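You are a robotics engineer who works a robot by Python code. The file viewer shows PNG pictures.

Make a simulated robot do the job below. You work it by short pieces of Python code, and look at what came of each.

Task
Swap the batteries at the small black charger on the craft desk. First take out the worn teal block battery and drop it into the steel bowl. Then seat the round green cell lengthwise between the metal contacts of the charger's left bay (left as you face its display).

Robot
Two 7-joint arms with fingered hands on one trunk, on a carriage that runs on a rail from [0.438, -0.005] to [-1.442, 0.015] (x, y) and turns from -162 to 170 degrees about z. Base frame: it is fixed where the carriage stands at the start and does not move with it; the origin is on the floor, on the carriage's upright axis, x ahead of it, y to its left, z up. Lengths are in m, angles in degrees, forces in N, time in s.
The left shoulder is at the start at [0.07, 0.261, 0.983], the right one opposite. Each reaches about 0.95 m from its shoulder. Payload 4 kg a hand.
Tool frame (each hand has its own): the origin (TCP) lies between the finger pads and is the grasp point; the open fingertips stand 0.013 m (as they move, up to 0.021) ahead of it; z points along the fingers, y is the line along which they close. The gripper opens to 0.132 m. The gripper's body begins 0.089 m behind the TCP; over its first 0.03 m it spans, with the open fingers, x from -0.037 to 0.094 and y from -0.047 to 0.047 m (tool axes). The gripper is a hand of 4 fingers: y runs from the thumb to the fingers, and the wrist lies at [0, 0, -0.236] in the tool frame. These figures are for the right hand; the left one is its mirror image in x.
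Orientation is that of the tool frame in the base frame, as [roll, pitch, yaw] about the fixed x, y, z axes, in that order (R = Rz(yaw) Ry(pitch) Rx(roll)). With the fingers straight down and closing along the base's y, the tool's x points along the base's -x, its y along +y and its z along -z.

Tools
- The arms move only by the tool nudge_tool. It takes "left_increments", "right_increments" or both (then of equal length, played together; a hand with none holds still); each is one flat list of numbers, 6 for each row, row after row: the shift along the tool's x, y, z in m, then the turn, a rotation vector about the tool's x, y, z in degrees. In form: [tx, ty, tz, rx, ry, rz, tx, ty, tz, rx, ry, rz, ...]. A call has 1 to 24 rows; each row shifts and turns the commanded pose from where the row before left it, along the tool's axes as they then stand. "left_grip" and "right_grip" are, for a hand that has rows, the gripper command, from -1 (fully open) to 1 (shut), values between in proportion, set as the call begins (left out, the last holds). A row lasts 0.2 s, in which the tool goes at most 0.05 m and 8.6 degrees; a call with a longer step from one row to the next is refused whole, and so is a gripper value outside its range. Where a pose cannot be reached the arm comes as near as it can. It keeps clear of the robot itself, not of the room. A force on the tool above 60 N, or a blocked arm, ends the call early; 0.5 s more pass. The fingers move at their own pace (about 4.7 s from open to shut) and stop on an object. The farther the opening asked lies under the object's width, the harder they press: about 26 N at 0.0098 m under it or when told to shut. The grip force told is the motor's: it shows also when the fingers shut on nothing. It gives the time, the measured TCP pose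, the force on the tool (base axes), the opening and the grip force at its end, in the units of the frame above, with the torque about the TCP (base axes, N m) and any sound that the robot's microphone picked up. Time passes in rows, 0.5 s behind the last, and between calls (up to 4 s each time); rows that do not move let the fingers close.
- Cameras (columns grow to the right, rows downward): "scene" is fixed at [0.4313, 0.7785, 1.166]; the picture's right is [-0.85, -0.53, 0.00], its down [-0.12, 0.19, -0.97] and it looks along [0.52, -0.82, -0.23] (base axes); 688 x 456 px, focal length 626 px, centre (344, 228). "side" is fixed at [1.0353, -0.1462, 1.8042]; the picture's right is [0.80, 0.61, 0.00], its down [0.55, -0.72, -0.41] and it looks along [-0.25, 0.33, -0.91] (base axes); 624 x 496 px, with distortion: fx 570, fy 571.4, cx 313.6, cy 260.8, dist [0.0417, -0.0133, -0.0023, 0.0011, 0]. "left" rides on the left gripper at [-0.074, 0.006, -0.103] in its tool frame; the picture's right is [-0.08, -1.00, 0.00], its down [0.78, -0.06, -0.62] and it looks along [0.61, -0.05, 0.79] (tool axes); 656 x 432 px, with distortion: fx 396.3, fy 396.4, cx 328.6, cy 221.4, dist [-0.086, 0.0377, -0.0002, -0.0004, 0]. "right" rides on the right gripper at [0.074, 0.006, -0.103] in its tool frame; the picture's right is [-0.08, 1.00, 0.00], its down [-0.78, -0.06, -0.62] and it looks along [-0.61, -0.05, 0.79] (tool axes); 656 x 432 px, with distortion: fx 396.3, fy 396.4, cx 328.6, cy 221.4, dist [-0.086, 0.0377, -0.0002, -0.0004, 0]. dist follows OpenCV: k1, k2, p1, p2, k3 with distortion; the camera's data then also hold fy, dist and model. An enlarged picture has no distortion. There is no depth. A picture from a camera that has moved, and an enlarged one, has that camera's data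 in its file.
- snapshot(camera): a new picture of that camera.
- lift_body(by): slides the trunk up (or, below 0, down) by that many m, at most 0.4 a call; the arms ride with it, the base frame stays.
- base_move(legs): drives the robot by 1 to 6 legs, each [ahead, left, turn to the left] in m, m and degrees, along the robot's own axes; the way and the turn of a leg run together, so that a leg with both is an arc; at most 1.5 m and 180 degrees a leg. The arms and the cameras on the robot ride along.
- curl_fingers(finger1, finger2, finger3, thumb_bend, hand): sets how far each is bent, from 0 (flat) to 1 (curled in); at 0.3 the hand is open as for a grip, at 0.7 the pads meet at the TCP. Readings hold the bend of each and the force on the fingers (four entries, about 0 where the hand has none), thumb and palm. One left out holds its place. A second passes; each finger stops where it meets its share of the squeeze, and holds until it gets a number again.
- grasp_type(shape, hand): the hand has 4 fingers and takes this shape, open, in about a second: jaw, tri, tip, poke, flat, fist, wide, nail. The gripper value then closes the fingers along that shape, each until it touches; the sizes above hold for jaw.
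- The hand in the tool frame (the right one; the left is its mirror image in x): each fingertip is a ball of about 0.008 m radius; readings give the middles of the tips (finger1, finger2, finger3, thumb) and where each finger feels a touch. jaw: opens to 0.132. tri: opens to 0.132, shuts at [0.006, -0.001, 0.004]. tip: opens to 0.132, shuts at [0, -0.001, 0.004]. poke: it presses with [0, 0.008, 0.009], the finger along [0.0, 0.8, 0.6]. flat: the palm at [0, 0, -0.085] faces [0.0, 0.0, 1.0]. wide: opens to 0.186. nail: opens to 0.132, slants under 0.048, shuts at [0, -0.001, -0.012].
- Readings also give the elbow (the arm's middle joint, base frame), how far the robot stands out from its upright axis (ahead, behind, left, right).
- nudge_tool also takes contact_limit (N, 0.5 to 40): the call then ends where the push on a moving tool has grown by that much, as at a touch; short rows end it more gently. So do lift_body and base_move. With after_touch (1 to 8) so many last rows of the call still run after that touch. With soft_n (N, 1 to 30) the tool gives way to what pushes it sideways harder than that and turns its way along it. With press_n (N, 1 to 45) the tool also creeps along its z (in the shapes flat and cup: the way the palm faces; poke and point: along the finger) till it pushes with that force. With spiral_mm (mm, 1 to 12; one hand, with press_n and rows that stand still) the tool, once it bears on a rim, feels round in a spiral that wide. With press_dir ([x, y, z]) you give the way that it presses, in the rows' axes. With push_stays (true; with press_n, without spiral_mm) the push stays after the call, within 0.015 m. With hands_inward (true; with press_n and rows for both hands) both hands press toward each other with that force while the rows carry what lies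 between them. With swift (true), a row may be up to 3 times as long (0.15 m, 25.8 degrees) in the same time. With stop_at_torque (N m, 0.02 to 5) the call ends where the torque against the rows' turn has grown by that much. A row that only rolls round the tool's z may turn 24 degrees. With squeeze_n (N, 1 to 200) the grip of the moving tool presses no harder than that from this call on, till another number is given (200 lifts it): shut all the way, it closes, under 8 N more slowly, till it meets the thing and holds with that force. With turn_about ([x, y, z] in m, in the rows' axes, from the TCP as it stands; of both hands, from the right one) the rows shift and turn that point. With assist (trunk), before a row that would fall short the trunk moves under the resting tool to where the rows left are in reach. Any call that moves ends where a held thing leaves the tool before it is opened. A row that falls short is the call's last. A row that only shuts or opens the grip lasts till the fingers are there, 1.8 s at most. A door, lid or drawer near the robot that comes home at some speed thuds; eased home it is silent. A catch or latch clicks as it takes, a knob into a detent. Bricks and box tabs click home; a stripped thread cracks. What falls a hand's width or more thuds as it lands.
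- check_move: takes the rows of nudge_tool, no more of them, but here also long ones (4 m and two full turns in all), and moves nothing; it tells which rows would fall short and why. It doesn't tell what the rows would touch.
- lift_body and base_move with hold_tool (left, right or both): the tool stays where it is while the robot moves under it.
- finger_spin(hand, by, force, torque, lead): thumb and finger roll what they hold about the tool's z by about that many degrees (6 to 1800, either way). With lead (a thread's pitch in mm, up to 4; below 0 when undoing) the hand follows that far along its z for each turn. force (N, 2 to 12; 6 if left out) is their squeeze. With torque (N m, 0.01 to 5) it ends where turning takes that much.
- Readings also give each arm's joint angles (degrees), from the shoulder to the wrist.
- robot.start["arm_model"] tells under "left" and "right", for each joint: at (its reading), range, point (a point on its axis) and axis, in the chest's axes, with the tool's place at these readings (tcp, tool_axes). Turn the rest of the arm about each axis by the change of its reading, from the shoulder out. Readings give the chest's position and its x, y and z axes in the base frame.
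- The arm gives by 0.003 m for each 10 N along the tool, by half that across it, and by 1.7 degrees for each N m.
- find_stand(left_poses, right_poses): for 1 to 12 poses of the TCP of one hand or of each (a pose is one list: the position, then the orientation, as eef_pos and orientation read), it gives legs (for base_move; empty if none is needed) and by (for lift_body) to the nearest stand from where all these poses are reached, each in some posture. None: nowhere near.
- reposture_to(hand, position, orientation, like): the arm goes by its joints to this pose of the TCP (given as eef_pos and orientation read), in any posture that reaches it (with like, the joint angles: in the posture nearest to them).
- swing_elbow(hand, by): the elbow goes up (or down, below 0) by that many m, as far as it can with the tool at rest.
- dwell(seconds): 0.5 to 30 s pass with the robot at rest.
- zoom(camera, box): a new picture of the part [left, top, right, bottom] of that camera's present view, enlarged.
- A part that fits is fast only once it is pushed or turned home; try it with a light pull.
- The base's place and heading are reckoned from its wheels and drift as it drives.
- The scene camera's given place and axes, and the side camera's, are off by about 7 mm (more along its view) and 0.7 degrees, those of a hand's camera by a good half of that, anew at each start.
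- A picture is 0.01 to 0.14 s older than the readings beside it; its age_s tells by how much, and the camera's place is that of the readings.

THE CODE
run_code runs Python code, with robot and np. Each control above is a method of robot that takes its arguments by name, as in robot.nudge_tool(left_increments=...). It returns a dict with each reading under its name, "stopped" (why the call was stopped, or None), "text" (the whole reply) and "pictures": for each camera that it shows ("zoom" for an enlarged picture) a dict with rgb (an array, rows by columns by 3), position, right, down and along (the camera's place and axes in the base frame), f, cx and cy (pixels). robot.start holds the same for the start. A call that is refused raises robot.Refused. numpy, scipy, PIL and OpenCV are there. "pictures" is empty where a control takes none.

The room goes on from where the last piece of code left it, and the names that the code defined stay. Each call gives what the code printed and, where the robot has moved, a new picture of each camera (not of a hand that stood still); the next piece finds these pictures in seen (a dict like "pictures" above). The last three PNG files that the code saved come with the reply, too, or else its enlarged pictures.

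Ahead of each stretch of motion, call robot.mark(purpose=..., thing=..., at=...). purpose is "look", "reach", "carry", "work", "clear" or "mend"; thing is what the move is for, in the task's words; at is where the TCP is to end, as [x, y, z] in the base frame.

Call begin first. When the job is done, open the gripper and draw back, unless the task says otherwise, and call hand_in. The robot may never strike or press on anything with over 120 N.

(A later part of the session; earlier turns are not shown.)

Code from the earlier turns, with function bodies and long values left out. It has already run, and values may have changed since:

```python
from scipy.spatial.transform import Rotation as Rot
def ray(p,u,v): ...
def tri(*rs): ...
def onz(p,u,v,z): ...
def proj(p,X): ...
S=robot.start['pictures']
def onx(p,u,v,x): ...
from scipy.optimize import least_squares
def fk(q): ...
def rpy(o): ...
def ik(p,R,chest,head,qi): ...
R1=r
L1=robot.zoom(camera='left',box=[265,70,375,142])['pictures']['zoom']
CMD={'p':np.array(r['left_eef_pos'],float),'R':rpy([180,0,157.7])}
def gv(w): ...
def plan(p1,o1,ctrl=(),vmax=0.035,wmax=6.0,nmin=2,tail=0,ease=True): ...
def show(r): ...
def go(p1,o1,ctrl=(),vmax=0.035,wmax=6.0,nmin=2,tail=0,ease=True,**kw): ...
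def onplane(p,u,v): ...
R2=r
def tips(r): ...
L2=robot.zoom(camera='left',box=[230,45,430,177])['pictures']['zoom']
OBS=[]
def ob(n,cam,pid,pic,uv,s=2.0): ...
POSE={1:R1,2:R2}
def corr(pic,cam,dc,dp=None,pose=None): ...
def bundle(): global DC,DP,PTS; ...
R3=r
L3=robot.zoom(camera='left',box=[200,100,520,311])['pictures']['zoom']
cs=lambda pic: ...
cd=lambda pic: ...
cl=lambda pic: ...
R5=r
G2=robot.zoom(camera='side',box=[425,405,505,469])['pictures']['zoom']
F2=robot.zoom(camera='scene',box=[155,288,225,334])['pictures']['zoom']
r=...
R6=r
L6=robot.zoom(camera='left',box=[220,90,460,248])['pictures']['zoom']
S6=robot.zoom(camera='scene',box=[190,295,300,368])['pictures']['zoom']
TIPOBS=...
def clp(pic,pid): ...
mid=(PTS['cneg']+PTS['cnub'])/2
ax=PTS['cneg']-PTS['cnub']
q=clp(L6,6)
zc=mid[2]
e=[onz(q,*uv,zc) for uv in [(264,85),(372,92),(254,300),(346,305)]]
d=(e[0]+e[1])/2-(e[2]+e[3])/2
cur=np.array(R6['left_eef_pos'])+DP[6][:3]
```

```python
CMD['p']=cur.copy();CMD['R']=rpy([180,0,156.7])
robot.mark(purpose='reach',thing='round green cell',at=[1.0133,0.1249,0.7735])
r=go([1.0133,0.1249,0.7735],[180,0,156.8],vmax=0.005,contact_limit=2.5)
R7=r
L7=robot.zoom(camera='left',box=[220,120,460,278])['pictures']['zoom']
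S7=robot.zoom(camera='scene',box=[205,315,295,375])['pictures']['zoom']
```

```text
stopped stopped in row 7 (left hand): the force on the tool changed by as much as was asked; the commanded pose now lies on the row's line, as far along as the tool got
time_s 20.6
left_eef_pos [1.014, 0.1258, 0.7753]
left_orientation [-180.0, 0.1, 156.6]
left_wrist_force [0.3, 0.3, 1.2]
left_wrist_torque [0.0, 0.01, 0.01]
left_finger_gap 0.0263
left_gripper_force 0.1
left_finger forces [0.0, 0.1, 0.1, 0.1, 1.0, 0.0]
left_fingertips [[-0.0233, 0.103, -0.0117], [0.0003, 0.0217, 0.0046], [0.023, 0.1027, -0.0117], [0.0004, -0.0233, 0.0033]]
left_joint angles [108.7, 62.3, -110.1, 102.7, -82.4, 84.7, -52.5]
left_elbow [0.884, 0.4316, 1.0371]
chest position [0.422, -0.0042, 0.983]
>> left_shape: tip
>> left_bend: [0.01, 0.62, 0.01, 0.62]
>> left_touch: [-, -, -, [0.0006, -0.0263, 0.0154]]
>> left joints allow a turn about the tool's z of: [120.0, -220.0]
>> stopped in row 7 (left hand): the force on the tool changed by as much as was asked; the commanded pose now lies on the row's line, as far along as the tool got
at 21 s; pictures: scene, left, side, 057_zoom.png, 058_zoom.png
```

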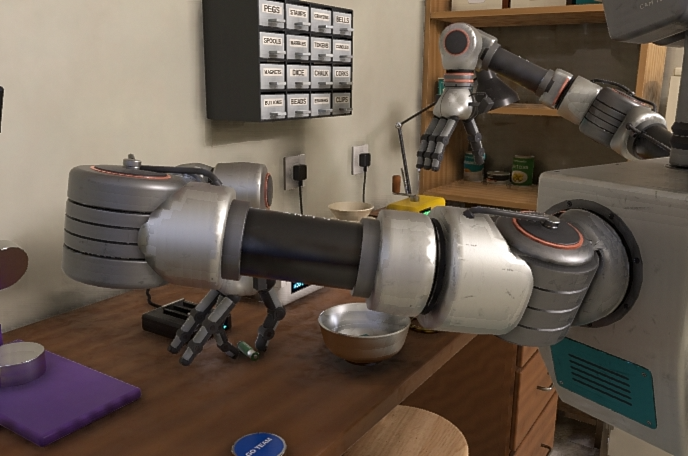

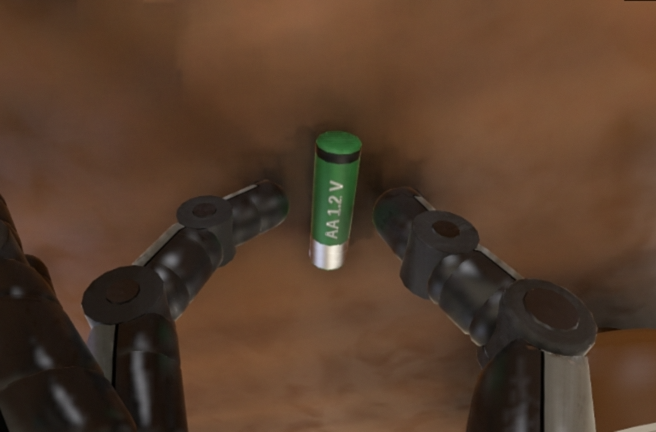

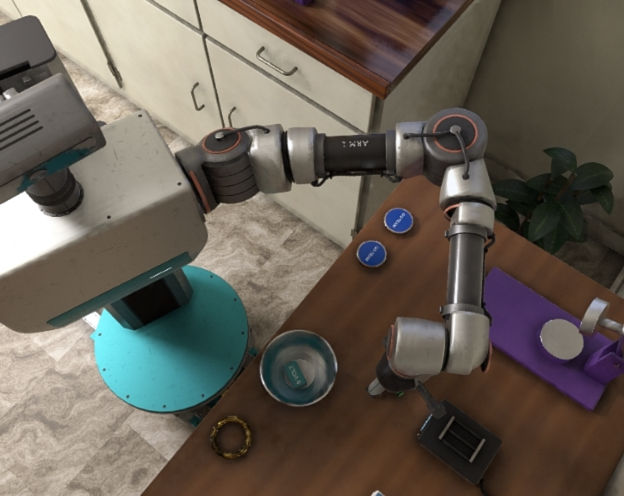

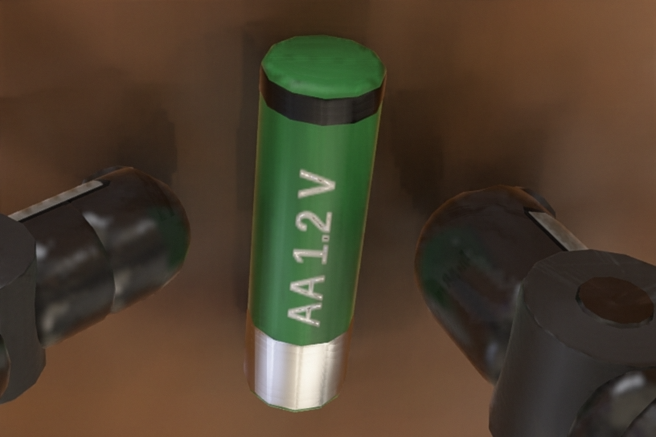

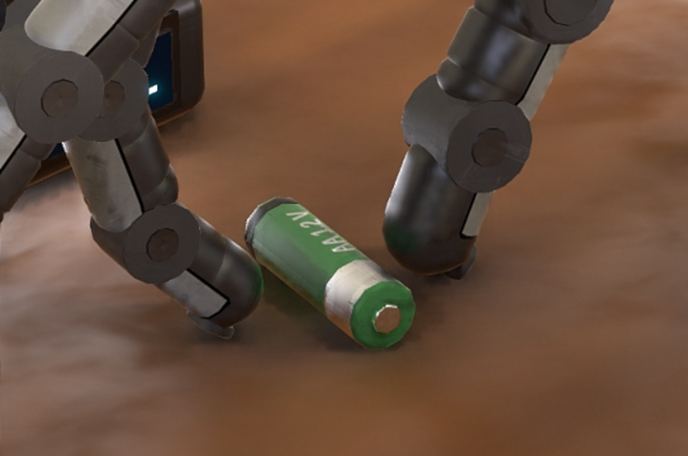

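```python
r=robot.nudge_tool(left_increments=[0]*6,left_grip=1.0,squeeze_n=6);show(r)
R8=r
L8=robot.zoom(camera='left',box=[220,120,460,278])['pictures']['zoom']
S8=robot.zoom(camera='scene',box=[205,315,295,375])['pictures']['zoom']
```

```text
stopped None
time_s 22.1
left_eef_pos [1.0137, 0.1257, 0.7754]
left_orientation [-179.9, 0.1, 156.6]
left_wrist_force [0.2, 0.8, 2.4]
left_wrist_torque [-0.02, 0.02, -0.01]
left_finger_gap 0.0075
left_gripper_force 6.0
left_finger forces [0.1, 6.0, 0.0, 0.0, 7.2, 0.0]
left_fingertips [[-0.023, 0.0943, -0.0053], [-0.0004, 0.0127, 0.0056], [0.0227, 0.0942, -0.0045], [0.0003, -0.0142, 0.0038]]
left_joint angles [108.7, 62.3, -110.1, 102.7, -82.4, 84.7, -52.5]
left_elbow [0.884, 0.4316, 1.0371]
chest position [0.4219, -0.0042, 0.983]
>> left_mean force: [-0.13, -0.38, 1.57]
>> left_shape: tip
>> left_bend: [0.1, 0.68, 0.09, 0.67]
>> left_touch: [-, [-0.0007, 0.0072, 0.0058], -, [-0.0002, -0.009, 0.0071]]
>> left joints allow a turn about the tool's z of: [120.0, -220.0]
at 22 s; pictures: scene, left, side, 061_zoom.png, 062_zoom.png
```

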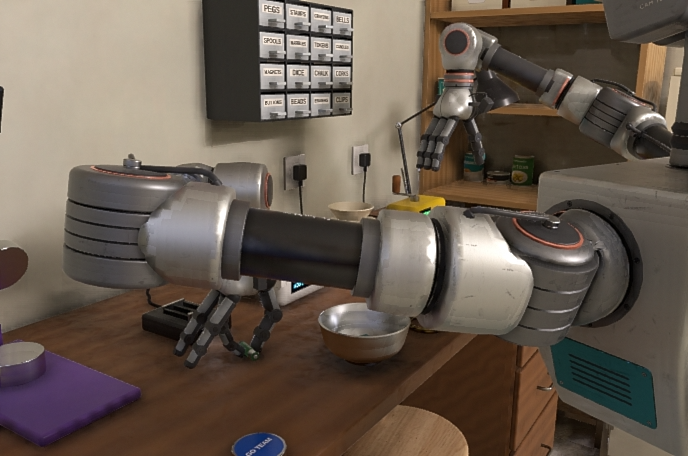

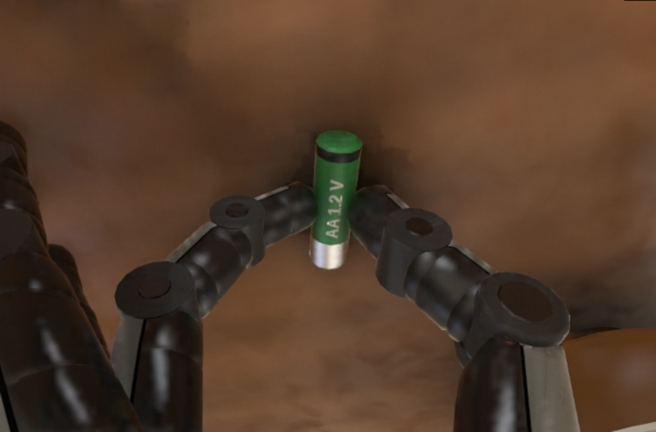

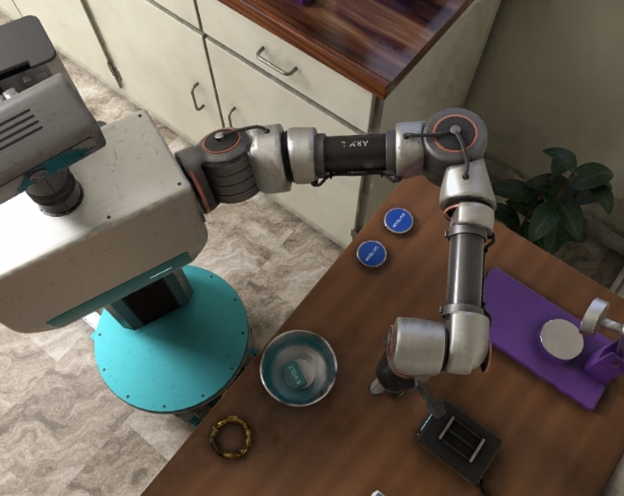

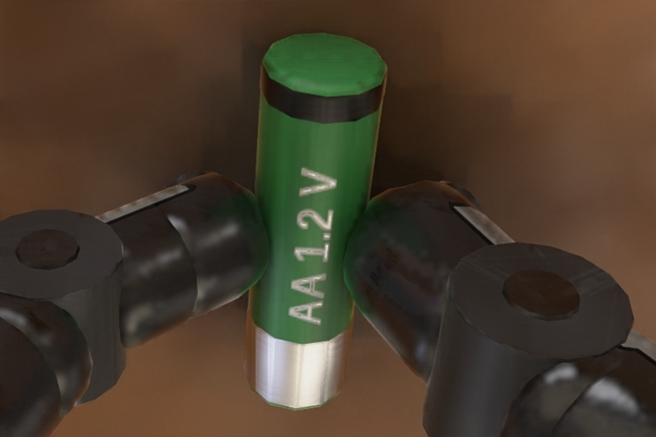

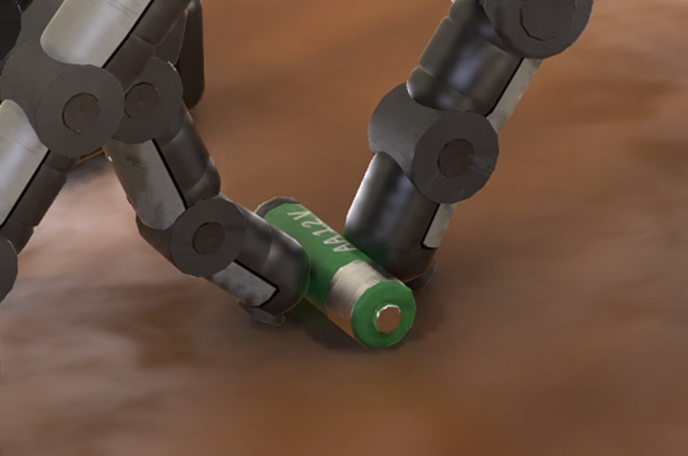

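```python
CMD['p']=np.array([1.0135,0.1253,0.7752]);CMD['R']=rpy([180,0,156.7])
robot.mark(purpose='carry',thing='round green cell',at=[1.160,0.1185,0.815])
r=go([1.0135,0.1253,0.805],[180,0,156.7],vmax=0.009)
R9=r
L9=robot.zoom(camera='left',box=[220,120,460,278])['pictures']['zoom']
S9=robot.zoom(camera='scene',box=[200,295,290,355])['pictures']['zoom']
```

```text
stopped stopped in row 5 (left hand): the held thing left the tool; the commanded pose is now the measured one
time_s 23.4
left_eef_pos [1.0132, 0.1256, 0.803]
left_orientation [-180.0, 0.1, 156.6]
left_wrist_force [0.4, 0.0, 0.8]
left_wrist_torque [0.01, -0.01, 0.02]
left_finger_gap 0.0011
left_gripper_force 0.1
left_finger forces [0.0, 0.0, 0.0, 0.0, 0.1, 0.1]
left_fingertips [[-0.0232, 0.0897, -0.0036], [0.0002, 0.0062, 0.0035], [0.023, 0.0915, -0.0035], [-0.0003, -0.0102, 0.003]]
left_joint angles [110.8, 62.3, -108.4, 102.5, -80.7, 88.0, -52.6]
left_elbow [0.8841, 0.4299, 1.0455]
chest position [0.422, -0.0042, 0.983]
>> left_shape: tip
>> left_bend: [0.15, 0.71, 0.13, 0.69]
>> left joints allow a turn about the tool's z of: [120.0, -220.0]
>> stopped in row 5 (left hand): the held thing left the tool; the commanded pose is now the measured one
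at 24 s; pictures: scene, left, side, 065_zoom.png, 066_zoom.png
```

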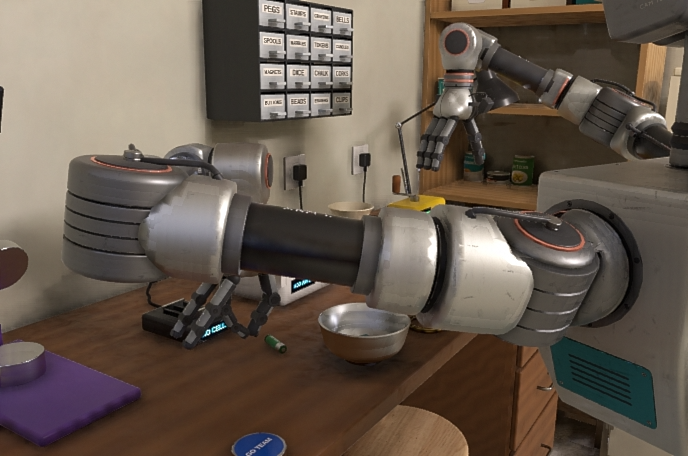

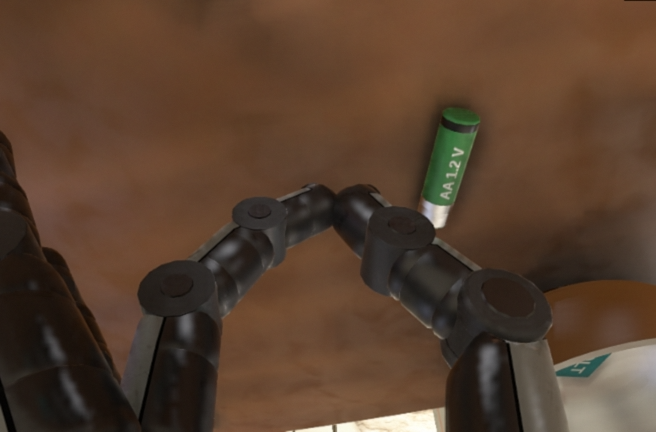

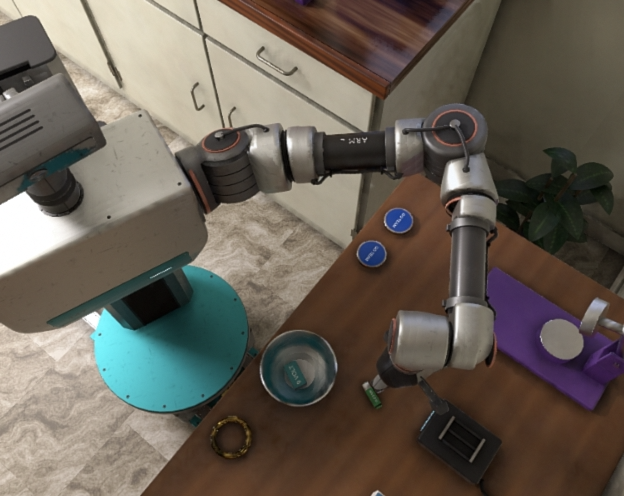

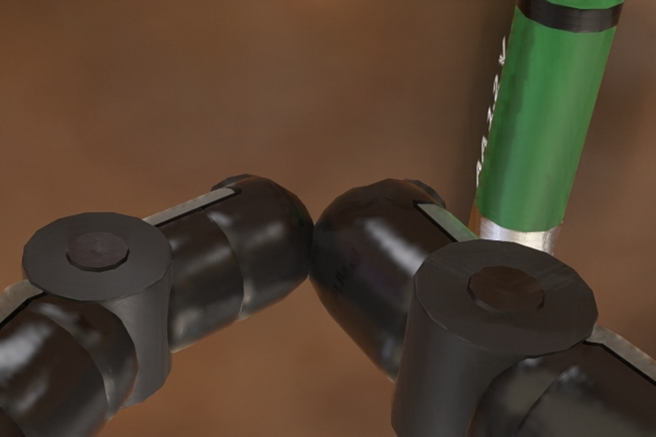

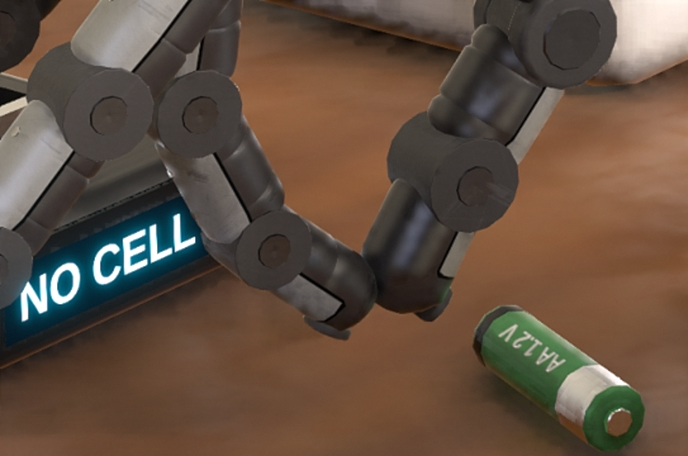

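```python
L10=robot.zoom(camera='left',box=[340,95,560,240])['pictures']['zoom']
S10=robot.zoom(camera='scene',box=[235,318,315,371])['pictures']['zoom']
D10=robot.zoom(camera='side',box=[338,367,408,423])['pictures']['zoom']
```

```text
at 24 s; pictures: 068_zoom.png, 069_zoom.png, 070_zoom.png
```

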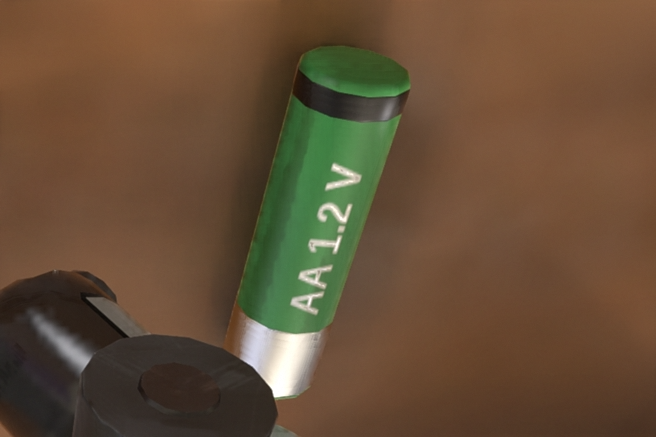

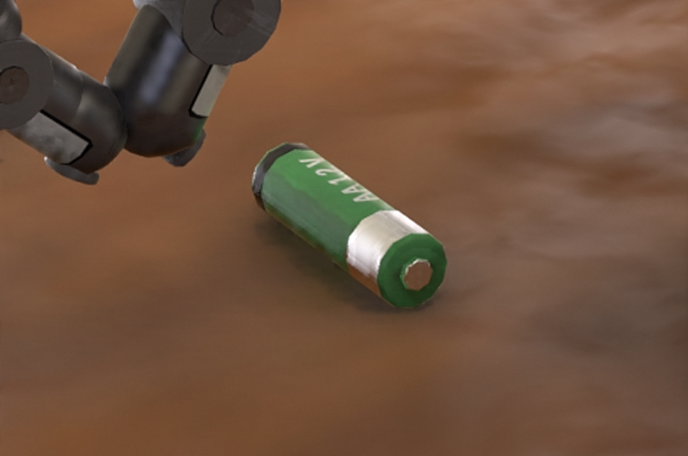

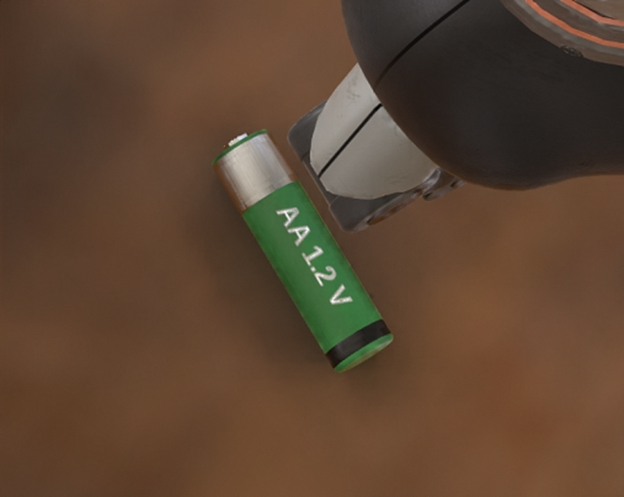

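```python
zc=0.7657
neg=tri(ray(cl(L10),355,72),ray(cd(D10),364,353),ray(cs(S10),287,181));nub=tri(ray(cs(S10),418,275),ray(cd(D10),237,138));print(neg,nub)
q=cl(L10);e=[onz(q,*uv,zc) for uv in [(293,95),(403,112),(237,303),(333,322)]];d=(e[0]+e[1])/2-(e[2]+e[3])/2;print('yaw',np.degrees(np.arctan2(d[1],d[0])),onz(q,355,72,zc))
mid=(neg[0]+nub[0])/2;ax=neg[0]-nub[0];yawc=np.degrees(np.arctan2(ax[1],ax[0]));print(mid,yawc)
tgt=mid+0.0006*ax/np.linalg.norm(ax)
robot.mark(purpose='mend',thing='round green cell',at=[float(tgt[0]),float(tgt[1]),0.762])
r=robot.grasp_type(shape='nail',hand='left');print(r['left_fingertips'],r['left_finger_gap'],r['time_s'])
n=int(np.clip(np.ceil((r['left_finger_gap']-0.026)/0.028/0.2),6,20))
r=go([tgt[0],tgt[1],0.793],[180,0,180+yawc],nmin=n,left_grip=gv(0.026))
R10=r
L11=robot.zoom(camera='left',box=[190,90,490,288])['pictures']['zoom']
S11=robot.zoom(camera='scene',box=[215,285,325,358])['pictures']['zoom']
```

```text
(array([1.0163, 0.073 , 0.7654]), [0.00043181296298648656, 0.000600508265563062, 0.0003416542188487155]) (array([0.9704, 0.0935, 0.766 ]), [0.0005282175676429535, 0.0005282175676431398])
yaw -23.456791629318047 [1.0165 0.0726 0.7657]
[0.9933 0.0833 0.7657] -24.040813693695714
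[[-0.0229, 0.1023, -0.0122], [-0.0001, 0.0691, 0.0069], [0.0229, 0.1007, -0.0109], [0.0002, -0.0695, 0.0063]] 0.1312 24.9
stopped None
time_s 31.0
left_eef_pos [0.9958, 0.082, 0.7924]
left_orientation [179.9, 0.0, 156.0]
left_wrist_force [0.7, -1.1, 0.4]
left_wrist_torque [0.01, 0.01, 0.03]
left_finger_gap 0.0265
left_gripper_force 0.0
left_finger forces [0.0, 0.1, 0.0, 0.0, 0.0, 0.1]
left_fingertips [[-0.0237, 0.099, -0.0092], [0.0006, 0.0209, -0.011], [0.0233, 0.1028, -0.0118], [0.0001, -0.0231, -0.0117]]
left_joint angles [108.6, 56.9, -107.4, 104.2, -80.7, 85.9, -46.2]
left_elbow [0.9014, 0.4015, 1.047]
chest position [0.422, -0.0042, 0.983]
>> left_shape: nail
>> left_bend: [0.03, 0.67, 0.01, 0.51]
>> left joints allow a turn about the tool's z of: [120.0, -220.0]
at 31 s; pictures: scene, left, side, 073_zoom.png, 074_zoom.png
```

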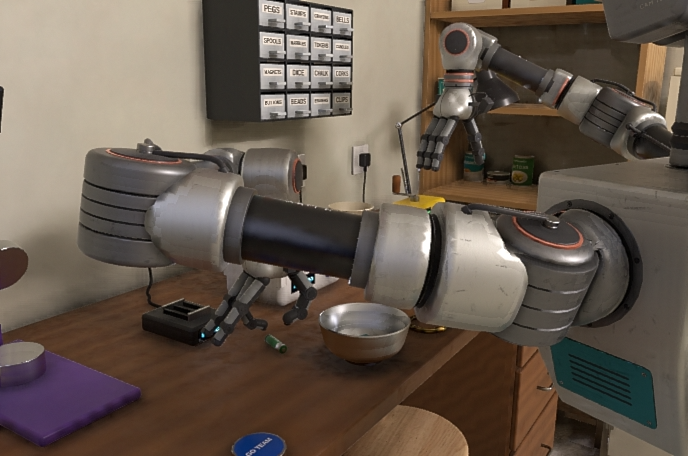

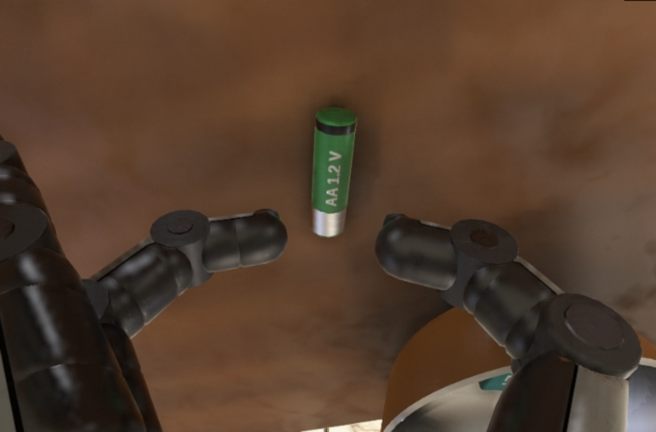

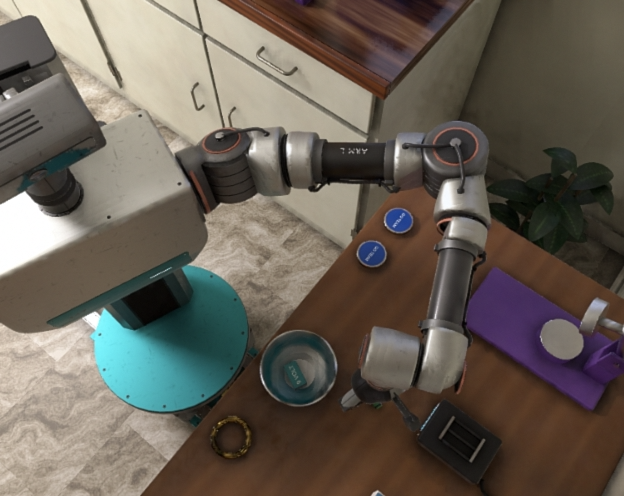

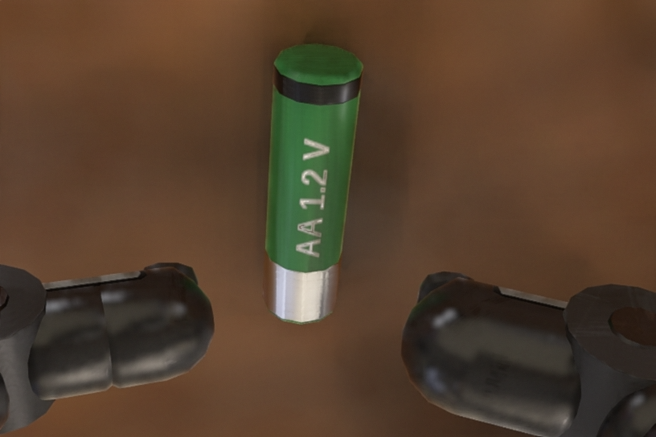

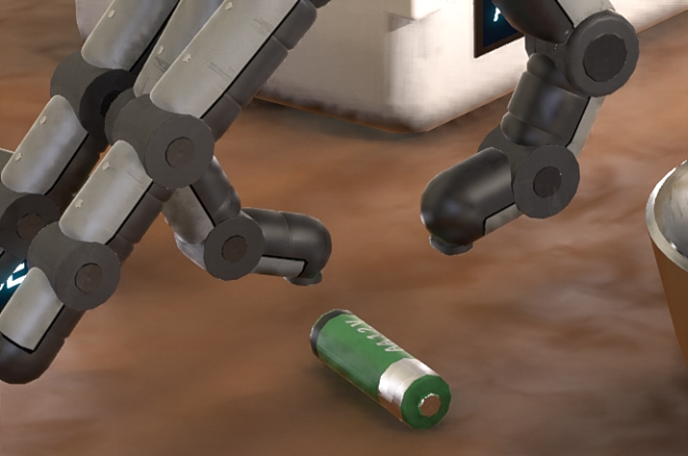

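```python
N1=robot.zoom(camera='left',box=[195,195,305,275])['pictures']['zoom']
N2=robot.zoom(camera='left',box=[360,200,480,287])['pictures']['zoom']
N3=robot.zoom(camera='scene',box=[243,298,313,344])['pictures']['zoom']
def toolpt(pic,r,u,v,axis=0,val=0.0):
    o,d=ray(cl(pic),u,v);R=rpy(r['left_orientation']);o=R.T@(o-np.array(r['left_eef_pos']));d=R.T@d
    return o+d*(val-o[axis])/d[axis]
for n,uv in dict(fnail=(197,282),fball=(157,325),tnail=(420,290),tball=(471,345)).items(): print(n,toolpt(L11,R10,*uv))
h=R10['left_eef_pos'][2]-zc
print('neg',toolpt(L11,R10,319,65,2,h),'pos top',toolpt(L11,R10,299,324,2,h-0.0072),'neg top',toolpt(L11,R10,317,86,2,h-0.0072))
e=[toolpt(L11,R10,*uv,2,h) for uv in [(273,90),(360,97),(265,260),(341,264)]];print(e)
```

```text
fnail [ 0.      0.0181 -0.0025]
fball [ 0.      0.0227 -0.0128]
tnail [ 0.     -0.0154 -0.0012]
tball [ 0.     -0.0213 -0.0132]
neg [-0.0227  0.0015  0.0267] pos top [0.0254 0.001  0.0195] neg top [-0.0223  0.0019  0.0195]
[array([-0.0179,  0.0086,  0.0267]), array([-0.0177, -0.0057,  0.0267]), array([0.0163, 0.0081, 0.0267]), array([ 0.0162, -0.0062,  0.0267])]
at 31 s; pictures: 076_zoom.png, 077_zoom.png, 078_zoom.png
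```

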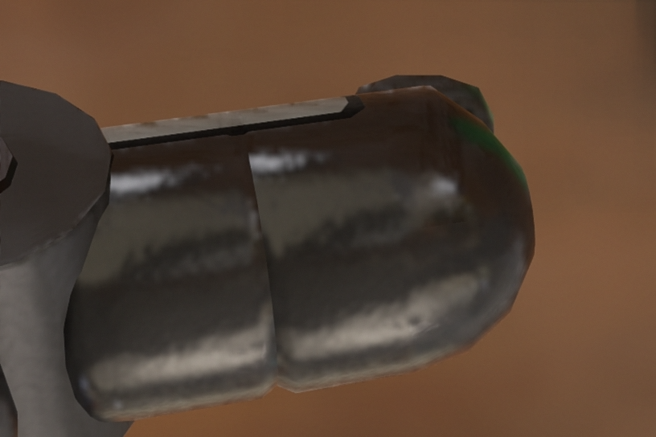

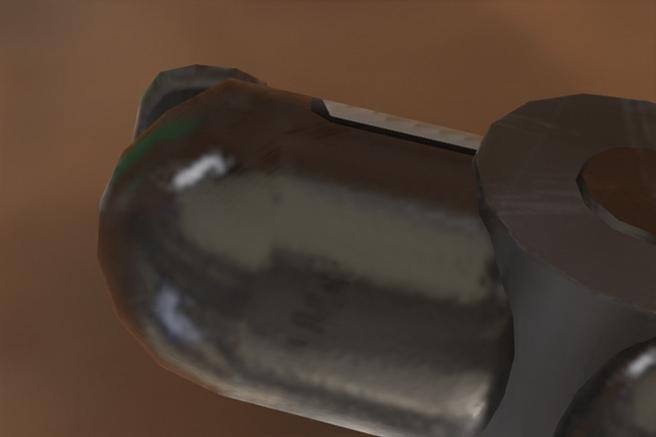

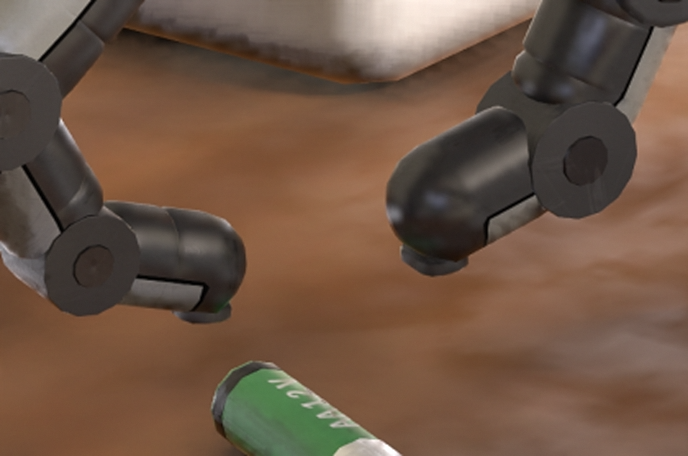

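```python
Rs=rpy(robot.start['left_orientation']);ps=S['left']
Mn=np.mean([rpy(rr['left_orientation']).T@np.array([pp['right'],pp['down'],pp['along']]).T for rr,pp in [(robot.start,ps),(R1,L1),(R2,L2),(R3,L3),(R6,L6),(R7,L7),(R10,L11)]],0)
Mn=Rot.from_matrix(Mn).as_matrix();cn=np.array([-0.074,0.006,-0.103])
def handcam(pic,dc,p=np.zeros(3),R=np.eye(3)):
    M=R@Mn@Rot.from_rotvec(dc[3:]).as_matrix();q=dict(pic);q.update(position=p+R@(cn+Mn@dc[:3]),right=M[:,0],down=M[:,1],along=M[:,2]);return q
PIC={1:L1,2:L2,3:L3,6:L6,7:L7,9:L10,10:L11}
POSE.update({7:R7,9:R9,10:R10})
ob('cneg','left',7,L7,(323,67));ob('dot','left',7,L7,(324,238))
TIPOBS+=[(7,1,'left',L7,(127,233),4),(7,3,'left',L7,(491,263),4),(7,1,'scene',S7,(221,285),4),(7,3,'scene',S7,(431,229),4),
 (10,1,'left',L11,(159,324),4),(10,3,'left',L11,(469,345),4),(10,1,'scene',N3,(192,262),4),(10,3,'scene',N3,(447,203),4)]
ob('dneg','left',9,L10,(355,72));ob('dneg','left',10,L11,(319,65));ob('dneg','side',None,D10,(364,353),3);ob('dneg','scene',None,S10,(287,181),4)
ob('dnub','scene',None,S10,(418,275));ob('dnub','side',None,D10,(237,138),3)
ob('ddot','left',9,L10,(341,230));ob('ddot','left',10,L11,(323,195));ob('ddot','side',None,D10,(307,268))
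def bundle2(verbose=True):
    global DC,PP,PTS
    names=sorted({o[0] for o in OBS});pids=sorted(POSE);cams=['scene','side','left']
    x0=np.r_[np.zeros(18+6*len(pids)),np.concatenate([tri(*[ray(o[3],*o[4]) for o in OBS if o[0]==n])[0] for n in names])]
    def un(x):
        return {c:x[6*i:6*i+6] for i,c in enumerate(cams)},{k:x[18+6*i:24+6*i] for i,k in enumerate(pids)},{n:x[18+6*len(pids)+3*i:][:3] for i,n in enumerate(names)}
    def poses(dp): return {k:(np.array(POSE[k]['left_eef_pos'])+dp[k][:3],Rot.from_rotvec(dp[k][3:]).as_matrix()@rpy(POSE[k]['left_orientation'])) for k in pids}
    def f(x):
        dc,dp,P=un(x);res=[];ps=poses(dp)
        def cp(pic,cam,pid): return handcam(pic,dc[cam],*ps[pid]) if cam=='left' else corr(pic,cam,dc[cam])
        for n,cam,pid,pic,uv,s in OBS: res+=list((proj(cp(pic,cam,pid),P[n])[0]-uv)/s)
        for pid,k,cam,pic,uv,s in TIPOBS:
            t=np.array(POSE[pid]['left_fingertips'][k],float)
            if k in(1,3): t[0]=0
            res+=list((proj(cp(pic,cam,pid),ps[pid][0]+ps[pid][1]@t)[0]-uv)/s)
        for c in cams:
            sg=np.r_[[0.003]*3,[np.radians(0.35)]*3] if c=='left' else np.r_[0.007,0.007,0.01,[np.radians(0.7)]*3]
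            res+=list(dc[c]/sg)
        for k in pids:
            res+=list(dp[k]/np.r_[[0.0009]*3,[np.radians(0.12)]*3])
            res+=list((ps[k][0]+ps[k][1]@cn-PIC[k]['position'])/0.0009)
        return np.array(res)
    s=least_squares(f,x0,x_scale=1e-3)
    DC,dp,PTS=un(s.x);PP=poses(dp)
    print('rms',np.sqrt(np.mean(s.fun**2)),'max',np.abs(s.fun).max(),np.argmax(np.abs(s.fun))//2)
    if verbose:
        for c in cams: print(c,DC[c][:3],np.degrees(DC[c][3:]))
        for k in pids: print(k,PP[k][0],dp[k][:3],np.degrees(dp[k][3:]))
        for n in names: print(n,PTS[n])
bundle2()
intool=lambda k,X:PP[k][1].T@(X-PP[k][0])
print('at touch',intool(7,PTS['cneg']),intool(7,PTS['cnub']))
print('now',intool(10,PTS['dneg']),intool(10,PTS['dnub']))
```

```text
rms 0.7687708154450461 max 3.4690830498392415 27
scene [-0.     -0.0004 -0.0048] [-0.4652 -0.1457 -0.6923]
side [-0.0003  0.0002 -0.0116] [0.1676 0.0973 0.1026]
left [-0.001  -0.0036 -0.0014] [0.1426 0.023  0.059 ]
1 [1.0858 0.0913 1.0495] [-0.0004 -0.001  -0.0001] [-0.04    0.0925  0.0104]
2 [1.2021 0.1387 0.8752] [ 0.0002 -0.     -0.0005] [-0.0093  0.0082 -0.0417]
3 [1.2057 0.1425 0.8046] [0.0005 0.     0.0005] [ 0.0251 -0.0518  0.0455]
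6 [1.0141 0.1252 0.7975] [ 0.0021 -0.0001  0.0023] [ 0.0203 -0.0097 -0.0246]
7 [1.0155 0.1247 0.7753] [ 0.0015 -0.0011 -0.    ] [ 0.0015  0.0181 -0.0218]
9 [1.014  0.125  0.8028] [ 0.0008 -0.0006 -0.0002] [ 0.0293  0.0246 -0.0092]
10 [0.9961 0.0824 0.7931] [0.0003 0.0004 0.0007] [-0.0113  0.0221  0.0148]
O [1.2022 0.1426 0.8064]
b1 [1.2279 0.1546 0.8073]
b2 [1.2272 0.129  0.8063]
b3 [1.1815 0.1568 0.8065]
b4 [1.1807 0.1309 0.8068]
cneg [1.037  0.1151 0.767 ]
cnub [0.9904 0.1351 0.7678]
ddot [0.9989 0.079  0.7737]
dneg [1.0175 0.0732 0.7674]
dnub [0.9716 0.0933 0.7681]
dot [1.0182 0.1217 0.7746]
fLi [1.1328 0.1305 0.8025]
fLo [1.1288 0.1303 0.8025]
fRi [1.132  0.0844 0.8023]
fRo [1.1283 0.0844 0.8025]
rLi [1.189  0.13   0.8023]
rLo [1.1928 0.13   0.8024]
rRi [1.1882 0.0838 0.8027]
rRo [1.1921 0.0838 0.8025]
at touch [-0.0235 -0.0003  0.0083] [ 0.0272 -0.0005  0.0074]
now [-0.0233  0.0002  0.0257] [ 0.0268 -0.0001  0.025 ]
at 31 s; pictures: none, as the robot has not moved
```

```python
CMD['p']=PP[10][0].copy();CMD['R']=rpy([180,0,156.0])
t=CMD['p']+CMD['R']@np.array([0.0012,0.0003,0.0303])
robot.mark(purpose='mend',thing='round green cell',at=[float(x) for x in t])
r=go(t,[180,0,156.3],vmax=0.006,contact_limit=2.5)
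R11=r
L12=robot.zoom(camera='left',box=[200,140,470,318])['pictures']['zoom']
S12=robot.zoom(camera='scene',box=[232,310,322,370])['pictures']['zoom']
```

```text
stopped None
time_s 33.1
left_eef_pos [0.9937, 0.0837, 0.7619]
left_orientation [180.0, 0.0, 156.0]
left_wrist_force [0.2, -0.1, 0.6]
left_wrist_torque [-0.01, -0.04, 0.01]
left_finger_gap 0.0265
left_gripper_force 0.1
left_finger forces [0.0, 0.0, 0.1, 0.1, 0.0, 0.1]
left_fingertips [[-0.0237, 0.099, -0.0092], [0.0006, 0.0209, -0.011], [0.0233, 0.1028, -0.0118], [0.0001, -0.0231, -0.0117]]
left_joint angles [105.5, 57.2, -108.2, 104.7, -83.2, 83.0, -45.7]
left_elbow [0.9065, 0.4031, 1.0362]
chest position [0.422, -0.0041, 0.983]
>> left_shape: nail
>> left_bend: [0.03, 0.67, 0.01, 0.51]
>> left joints allow a turn about the tool's z of: [120.0, -220.0]
at 33 s; pictures: scene, left, side, 080_zoom.png, 081_zoom.png
```

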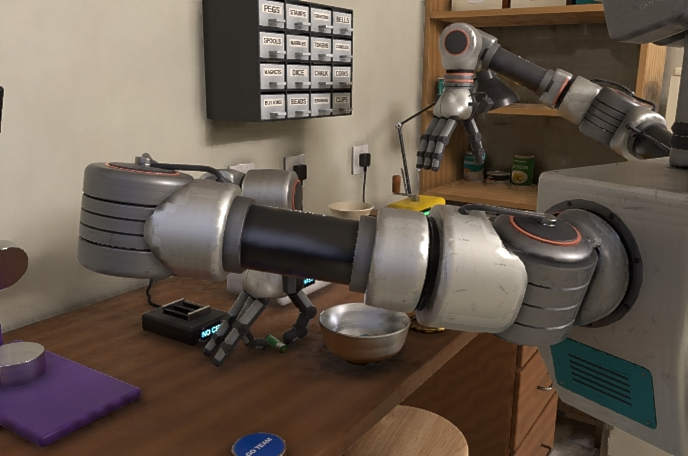

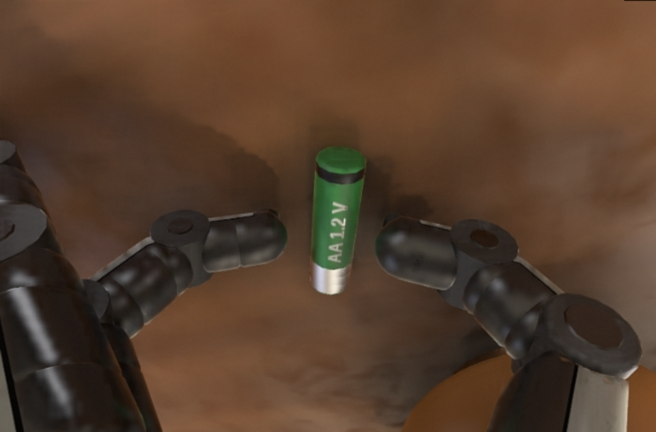

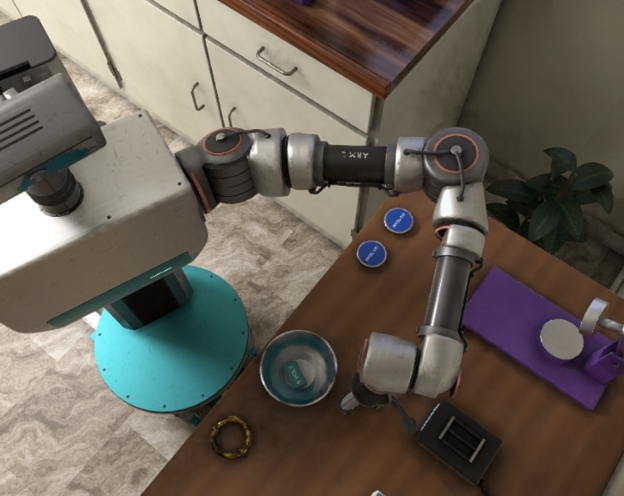

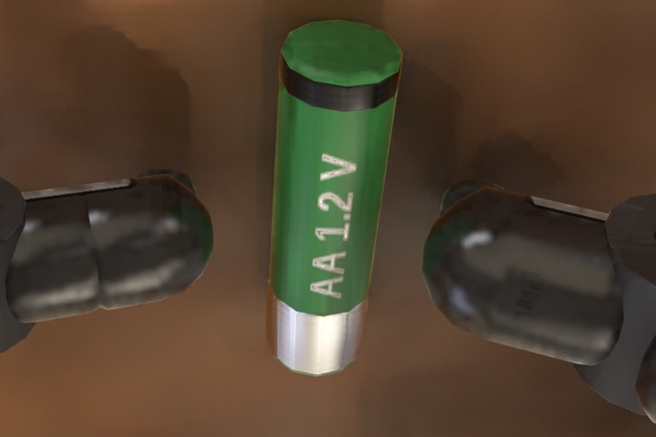

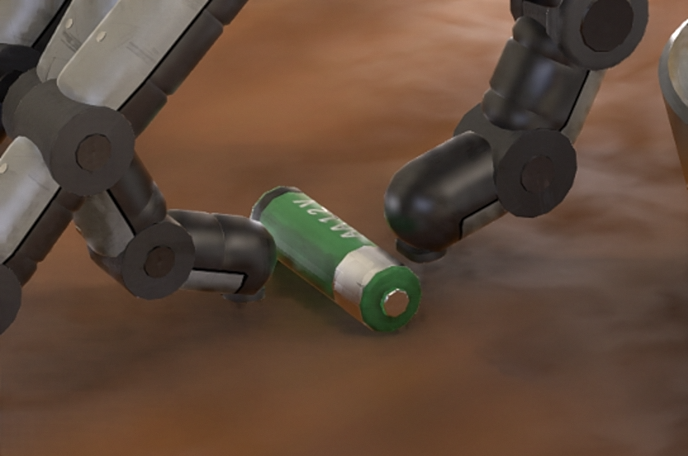

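```python
POSE[11]=R11;PIC[11]=L12
ob('dneg','left',11,L12,(342,53));ob('ddot','left',11,L12,(345,223));ob('dnub','scene',None,S12,(396,304))
TIPOBS+=[(11,1,'left',L12,(151,236),4),(11,3,'left',L12,(498,260),4),(11,1,'scene',S12,(234,255),4),(11,3,'scene',S12,(431,206),4)]
bundle2(False)
print('now',intool(11,PTS['dneg']),intool(11,PTS['dnub']),PP[11][0])
```

```text
rms 0.7674686948165653 max 3.5069311490027246 27
now [-0.0242 -0.0005 -0.0054] [ 0.026  -0.0008 -0.006 ] [0.9952 0.0832 0.7617]
at 33 s; pictures: none, as the robot has not moved
```

```python
r=robot.nudge_tool(left_increments=[0]*6,left_grip=1.0,squeeze_n=5,press_n=3);show(r)
R12=r
L13=robot.zoom(camera='left',box=[200,140,470,318])['pictures']['zoom']
S13=robot.zoom(camera='scene',box=[232,310,322,370])['pictures']['zoom']
```

```text
stopped None
time_s 35.1
left_eef_pos [0.9932, 0.0837, 0.7615]
left_orientation [179.4, 0.0, 156.0]
left_wrist_force [1.4, 0.9, 5.3]
left_wrist_torque [0.31, -0.11, -0.01]
left_finger_gap 0.0072
left_gripper_force 5.0
left_finger forces [1.4, 4.4, 2.4, 0.1, 4.8, 0.1]
left_fingertips [[-0.0231, 0.0939, -0.0049], [0.0006, 0.0096, -0.0105], [0.0231, 0.0936, -0.0037], [-0.0001, -0.0151, -0.0129]]
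left_joint angles [105.5, 56.9, -108.3, 104.8, -83.5, 83.2, -45.4]
left_elbow [0.904, 0.4012, 1.0383]
chest position [0.422, -0.0046, 0.9832]
>> left_shape: nail
>> left_bend: [0.1, 0.73, 0.12, 0.89]
>> left_touch: [[-0.0225, 0.0941, 0.0025], [-0.0003, 0.0034, -0.0071], [0.0229, 0.0931, 0.0021], [0.0012, -0.008, -0.0079]]
>> left joints allow a turn about the tool's z of: [120.0, -220.0]
at 35 s; pictures: scene, left, side, 084_zoom.png, 085_zoom.png
```

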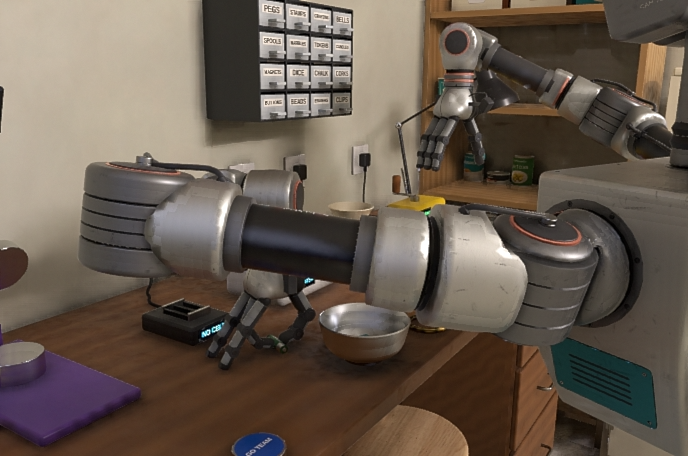

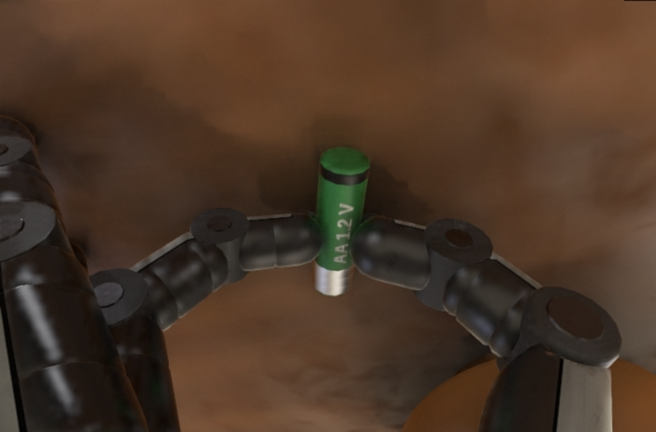

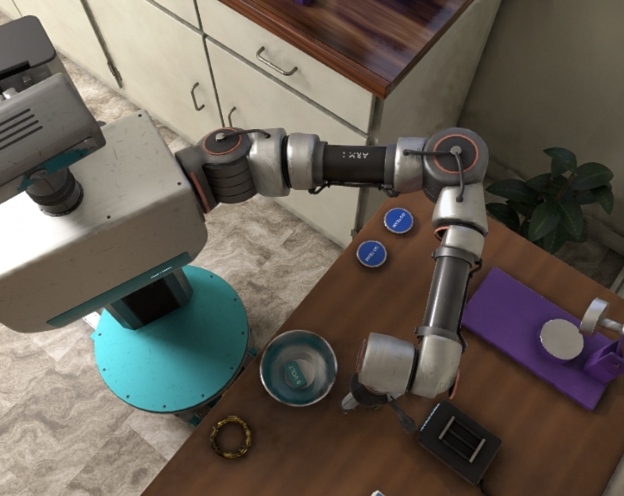

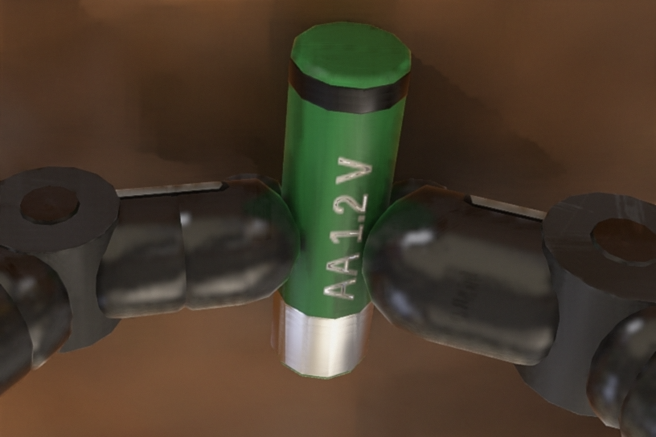

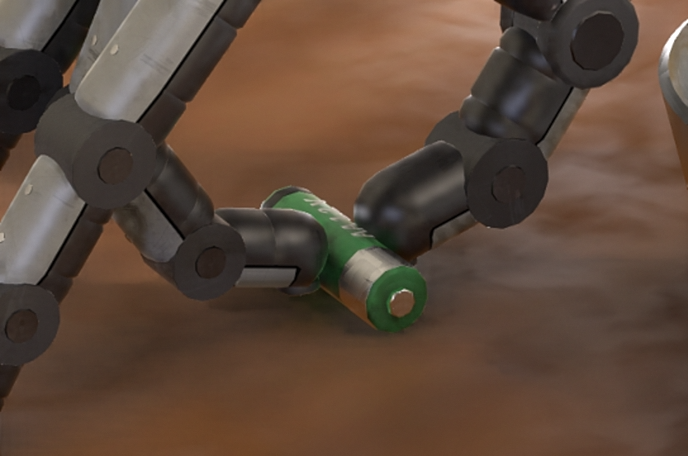

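```python
CMD['p']=np.array([0.9948,0.0834,0.7610]);CMD['R']=rpy([180,0,156.1])
robot.mark(purpose='carry',thing='round green cell',at=[1.161,0.119,0.80])
r=go([0.9948,0.0834,0.781],[180,0,156.1],vmax=0.005)
R13=r
L14=robot.zoom(camera='left',box=[200,140,470,318])['pictures']['zoom']
S14=robot.zoom(camera='scene',box=[232,300,322,360])['pictures']['zoom']
```

```text
stopped None
time_s 36.8
left_eef_pos [0.9941, 0.0843, 0.7796]
left_orientation [-180.0, 0.0, 156.1]
left_wrist_force [-0.3, 0.4, 0.0]
left_wrist_torque [0.03, 0.02, -0.01]
left_finger_gap 0.007
left_gripper_force 5.3
left_finger forces [0.1, 4.6, 0.0, 0.0, 4.3, 0.1]
left_fingertips [[-0.0227, 0.0824, 0.001], [0.0006, 0.0096, -0.0105], [0.0232, 0.0828, 0.0007], [-0.0001, -0.0151, -0.0129]]
left_joint angles [106.8, 57.2, -107.1, 104.6, -82.0, 85.0, -45.9]
left_elbow [0.9035, 0.4018, 1.0411]
chest position [0.4224, -0.0045, 0.9831]
>> left_shape: nail
>> left_bend: [0.22, 0.73, 0.21, 0.56]
>> left_touch: [-, [-0.0001, 0.0037, -0.0062], -, [-0.0003, -0.0081, -0.0069]]
>> left joints allow a turn about the tool's z of: [120.0, -220.0]
at 37 s; pictures: scene, left, side, 088_zoom.png, 089_zoom.png
```

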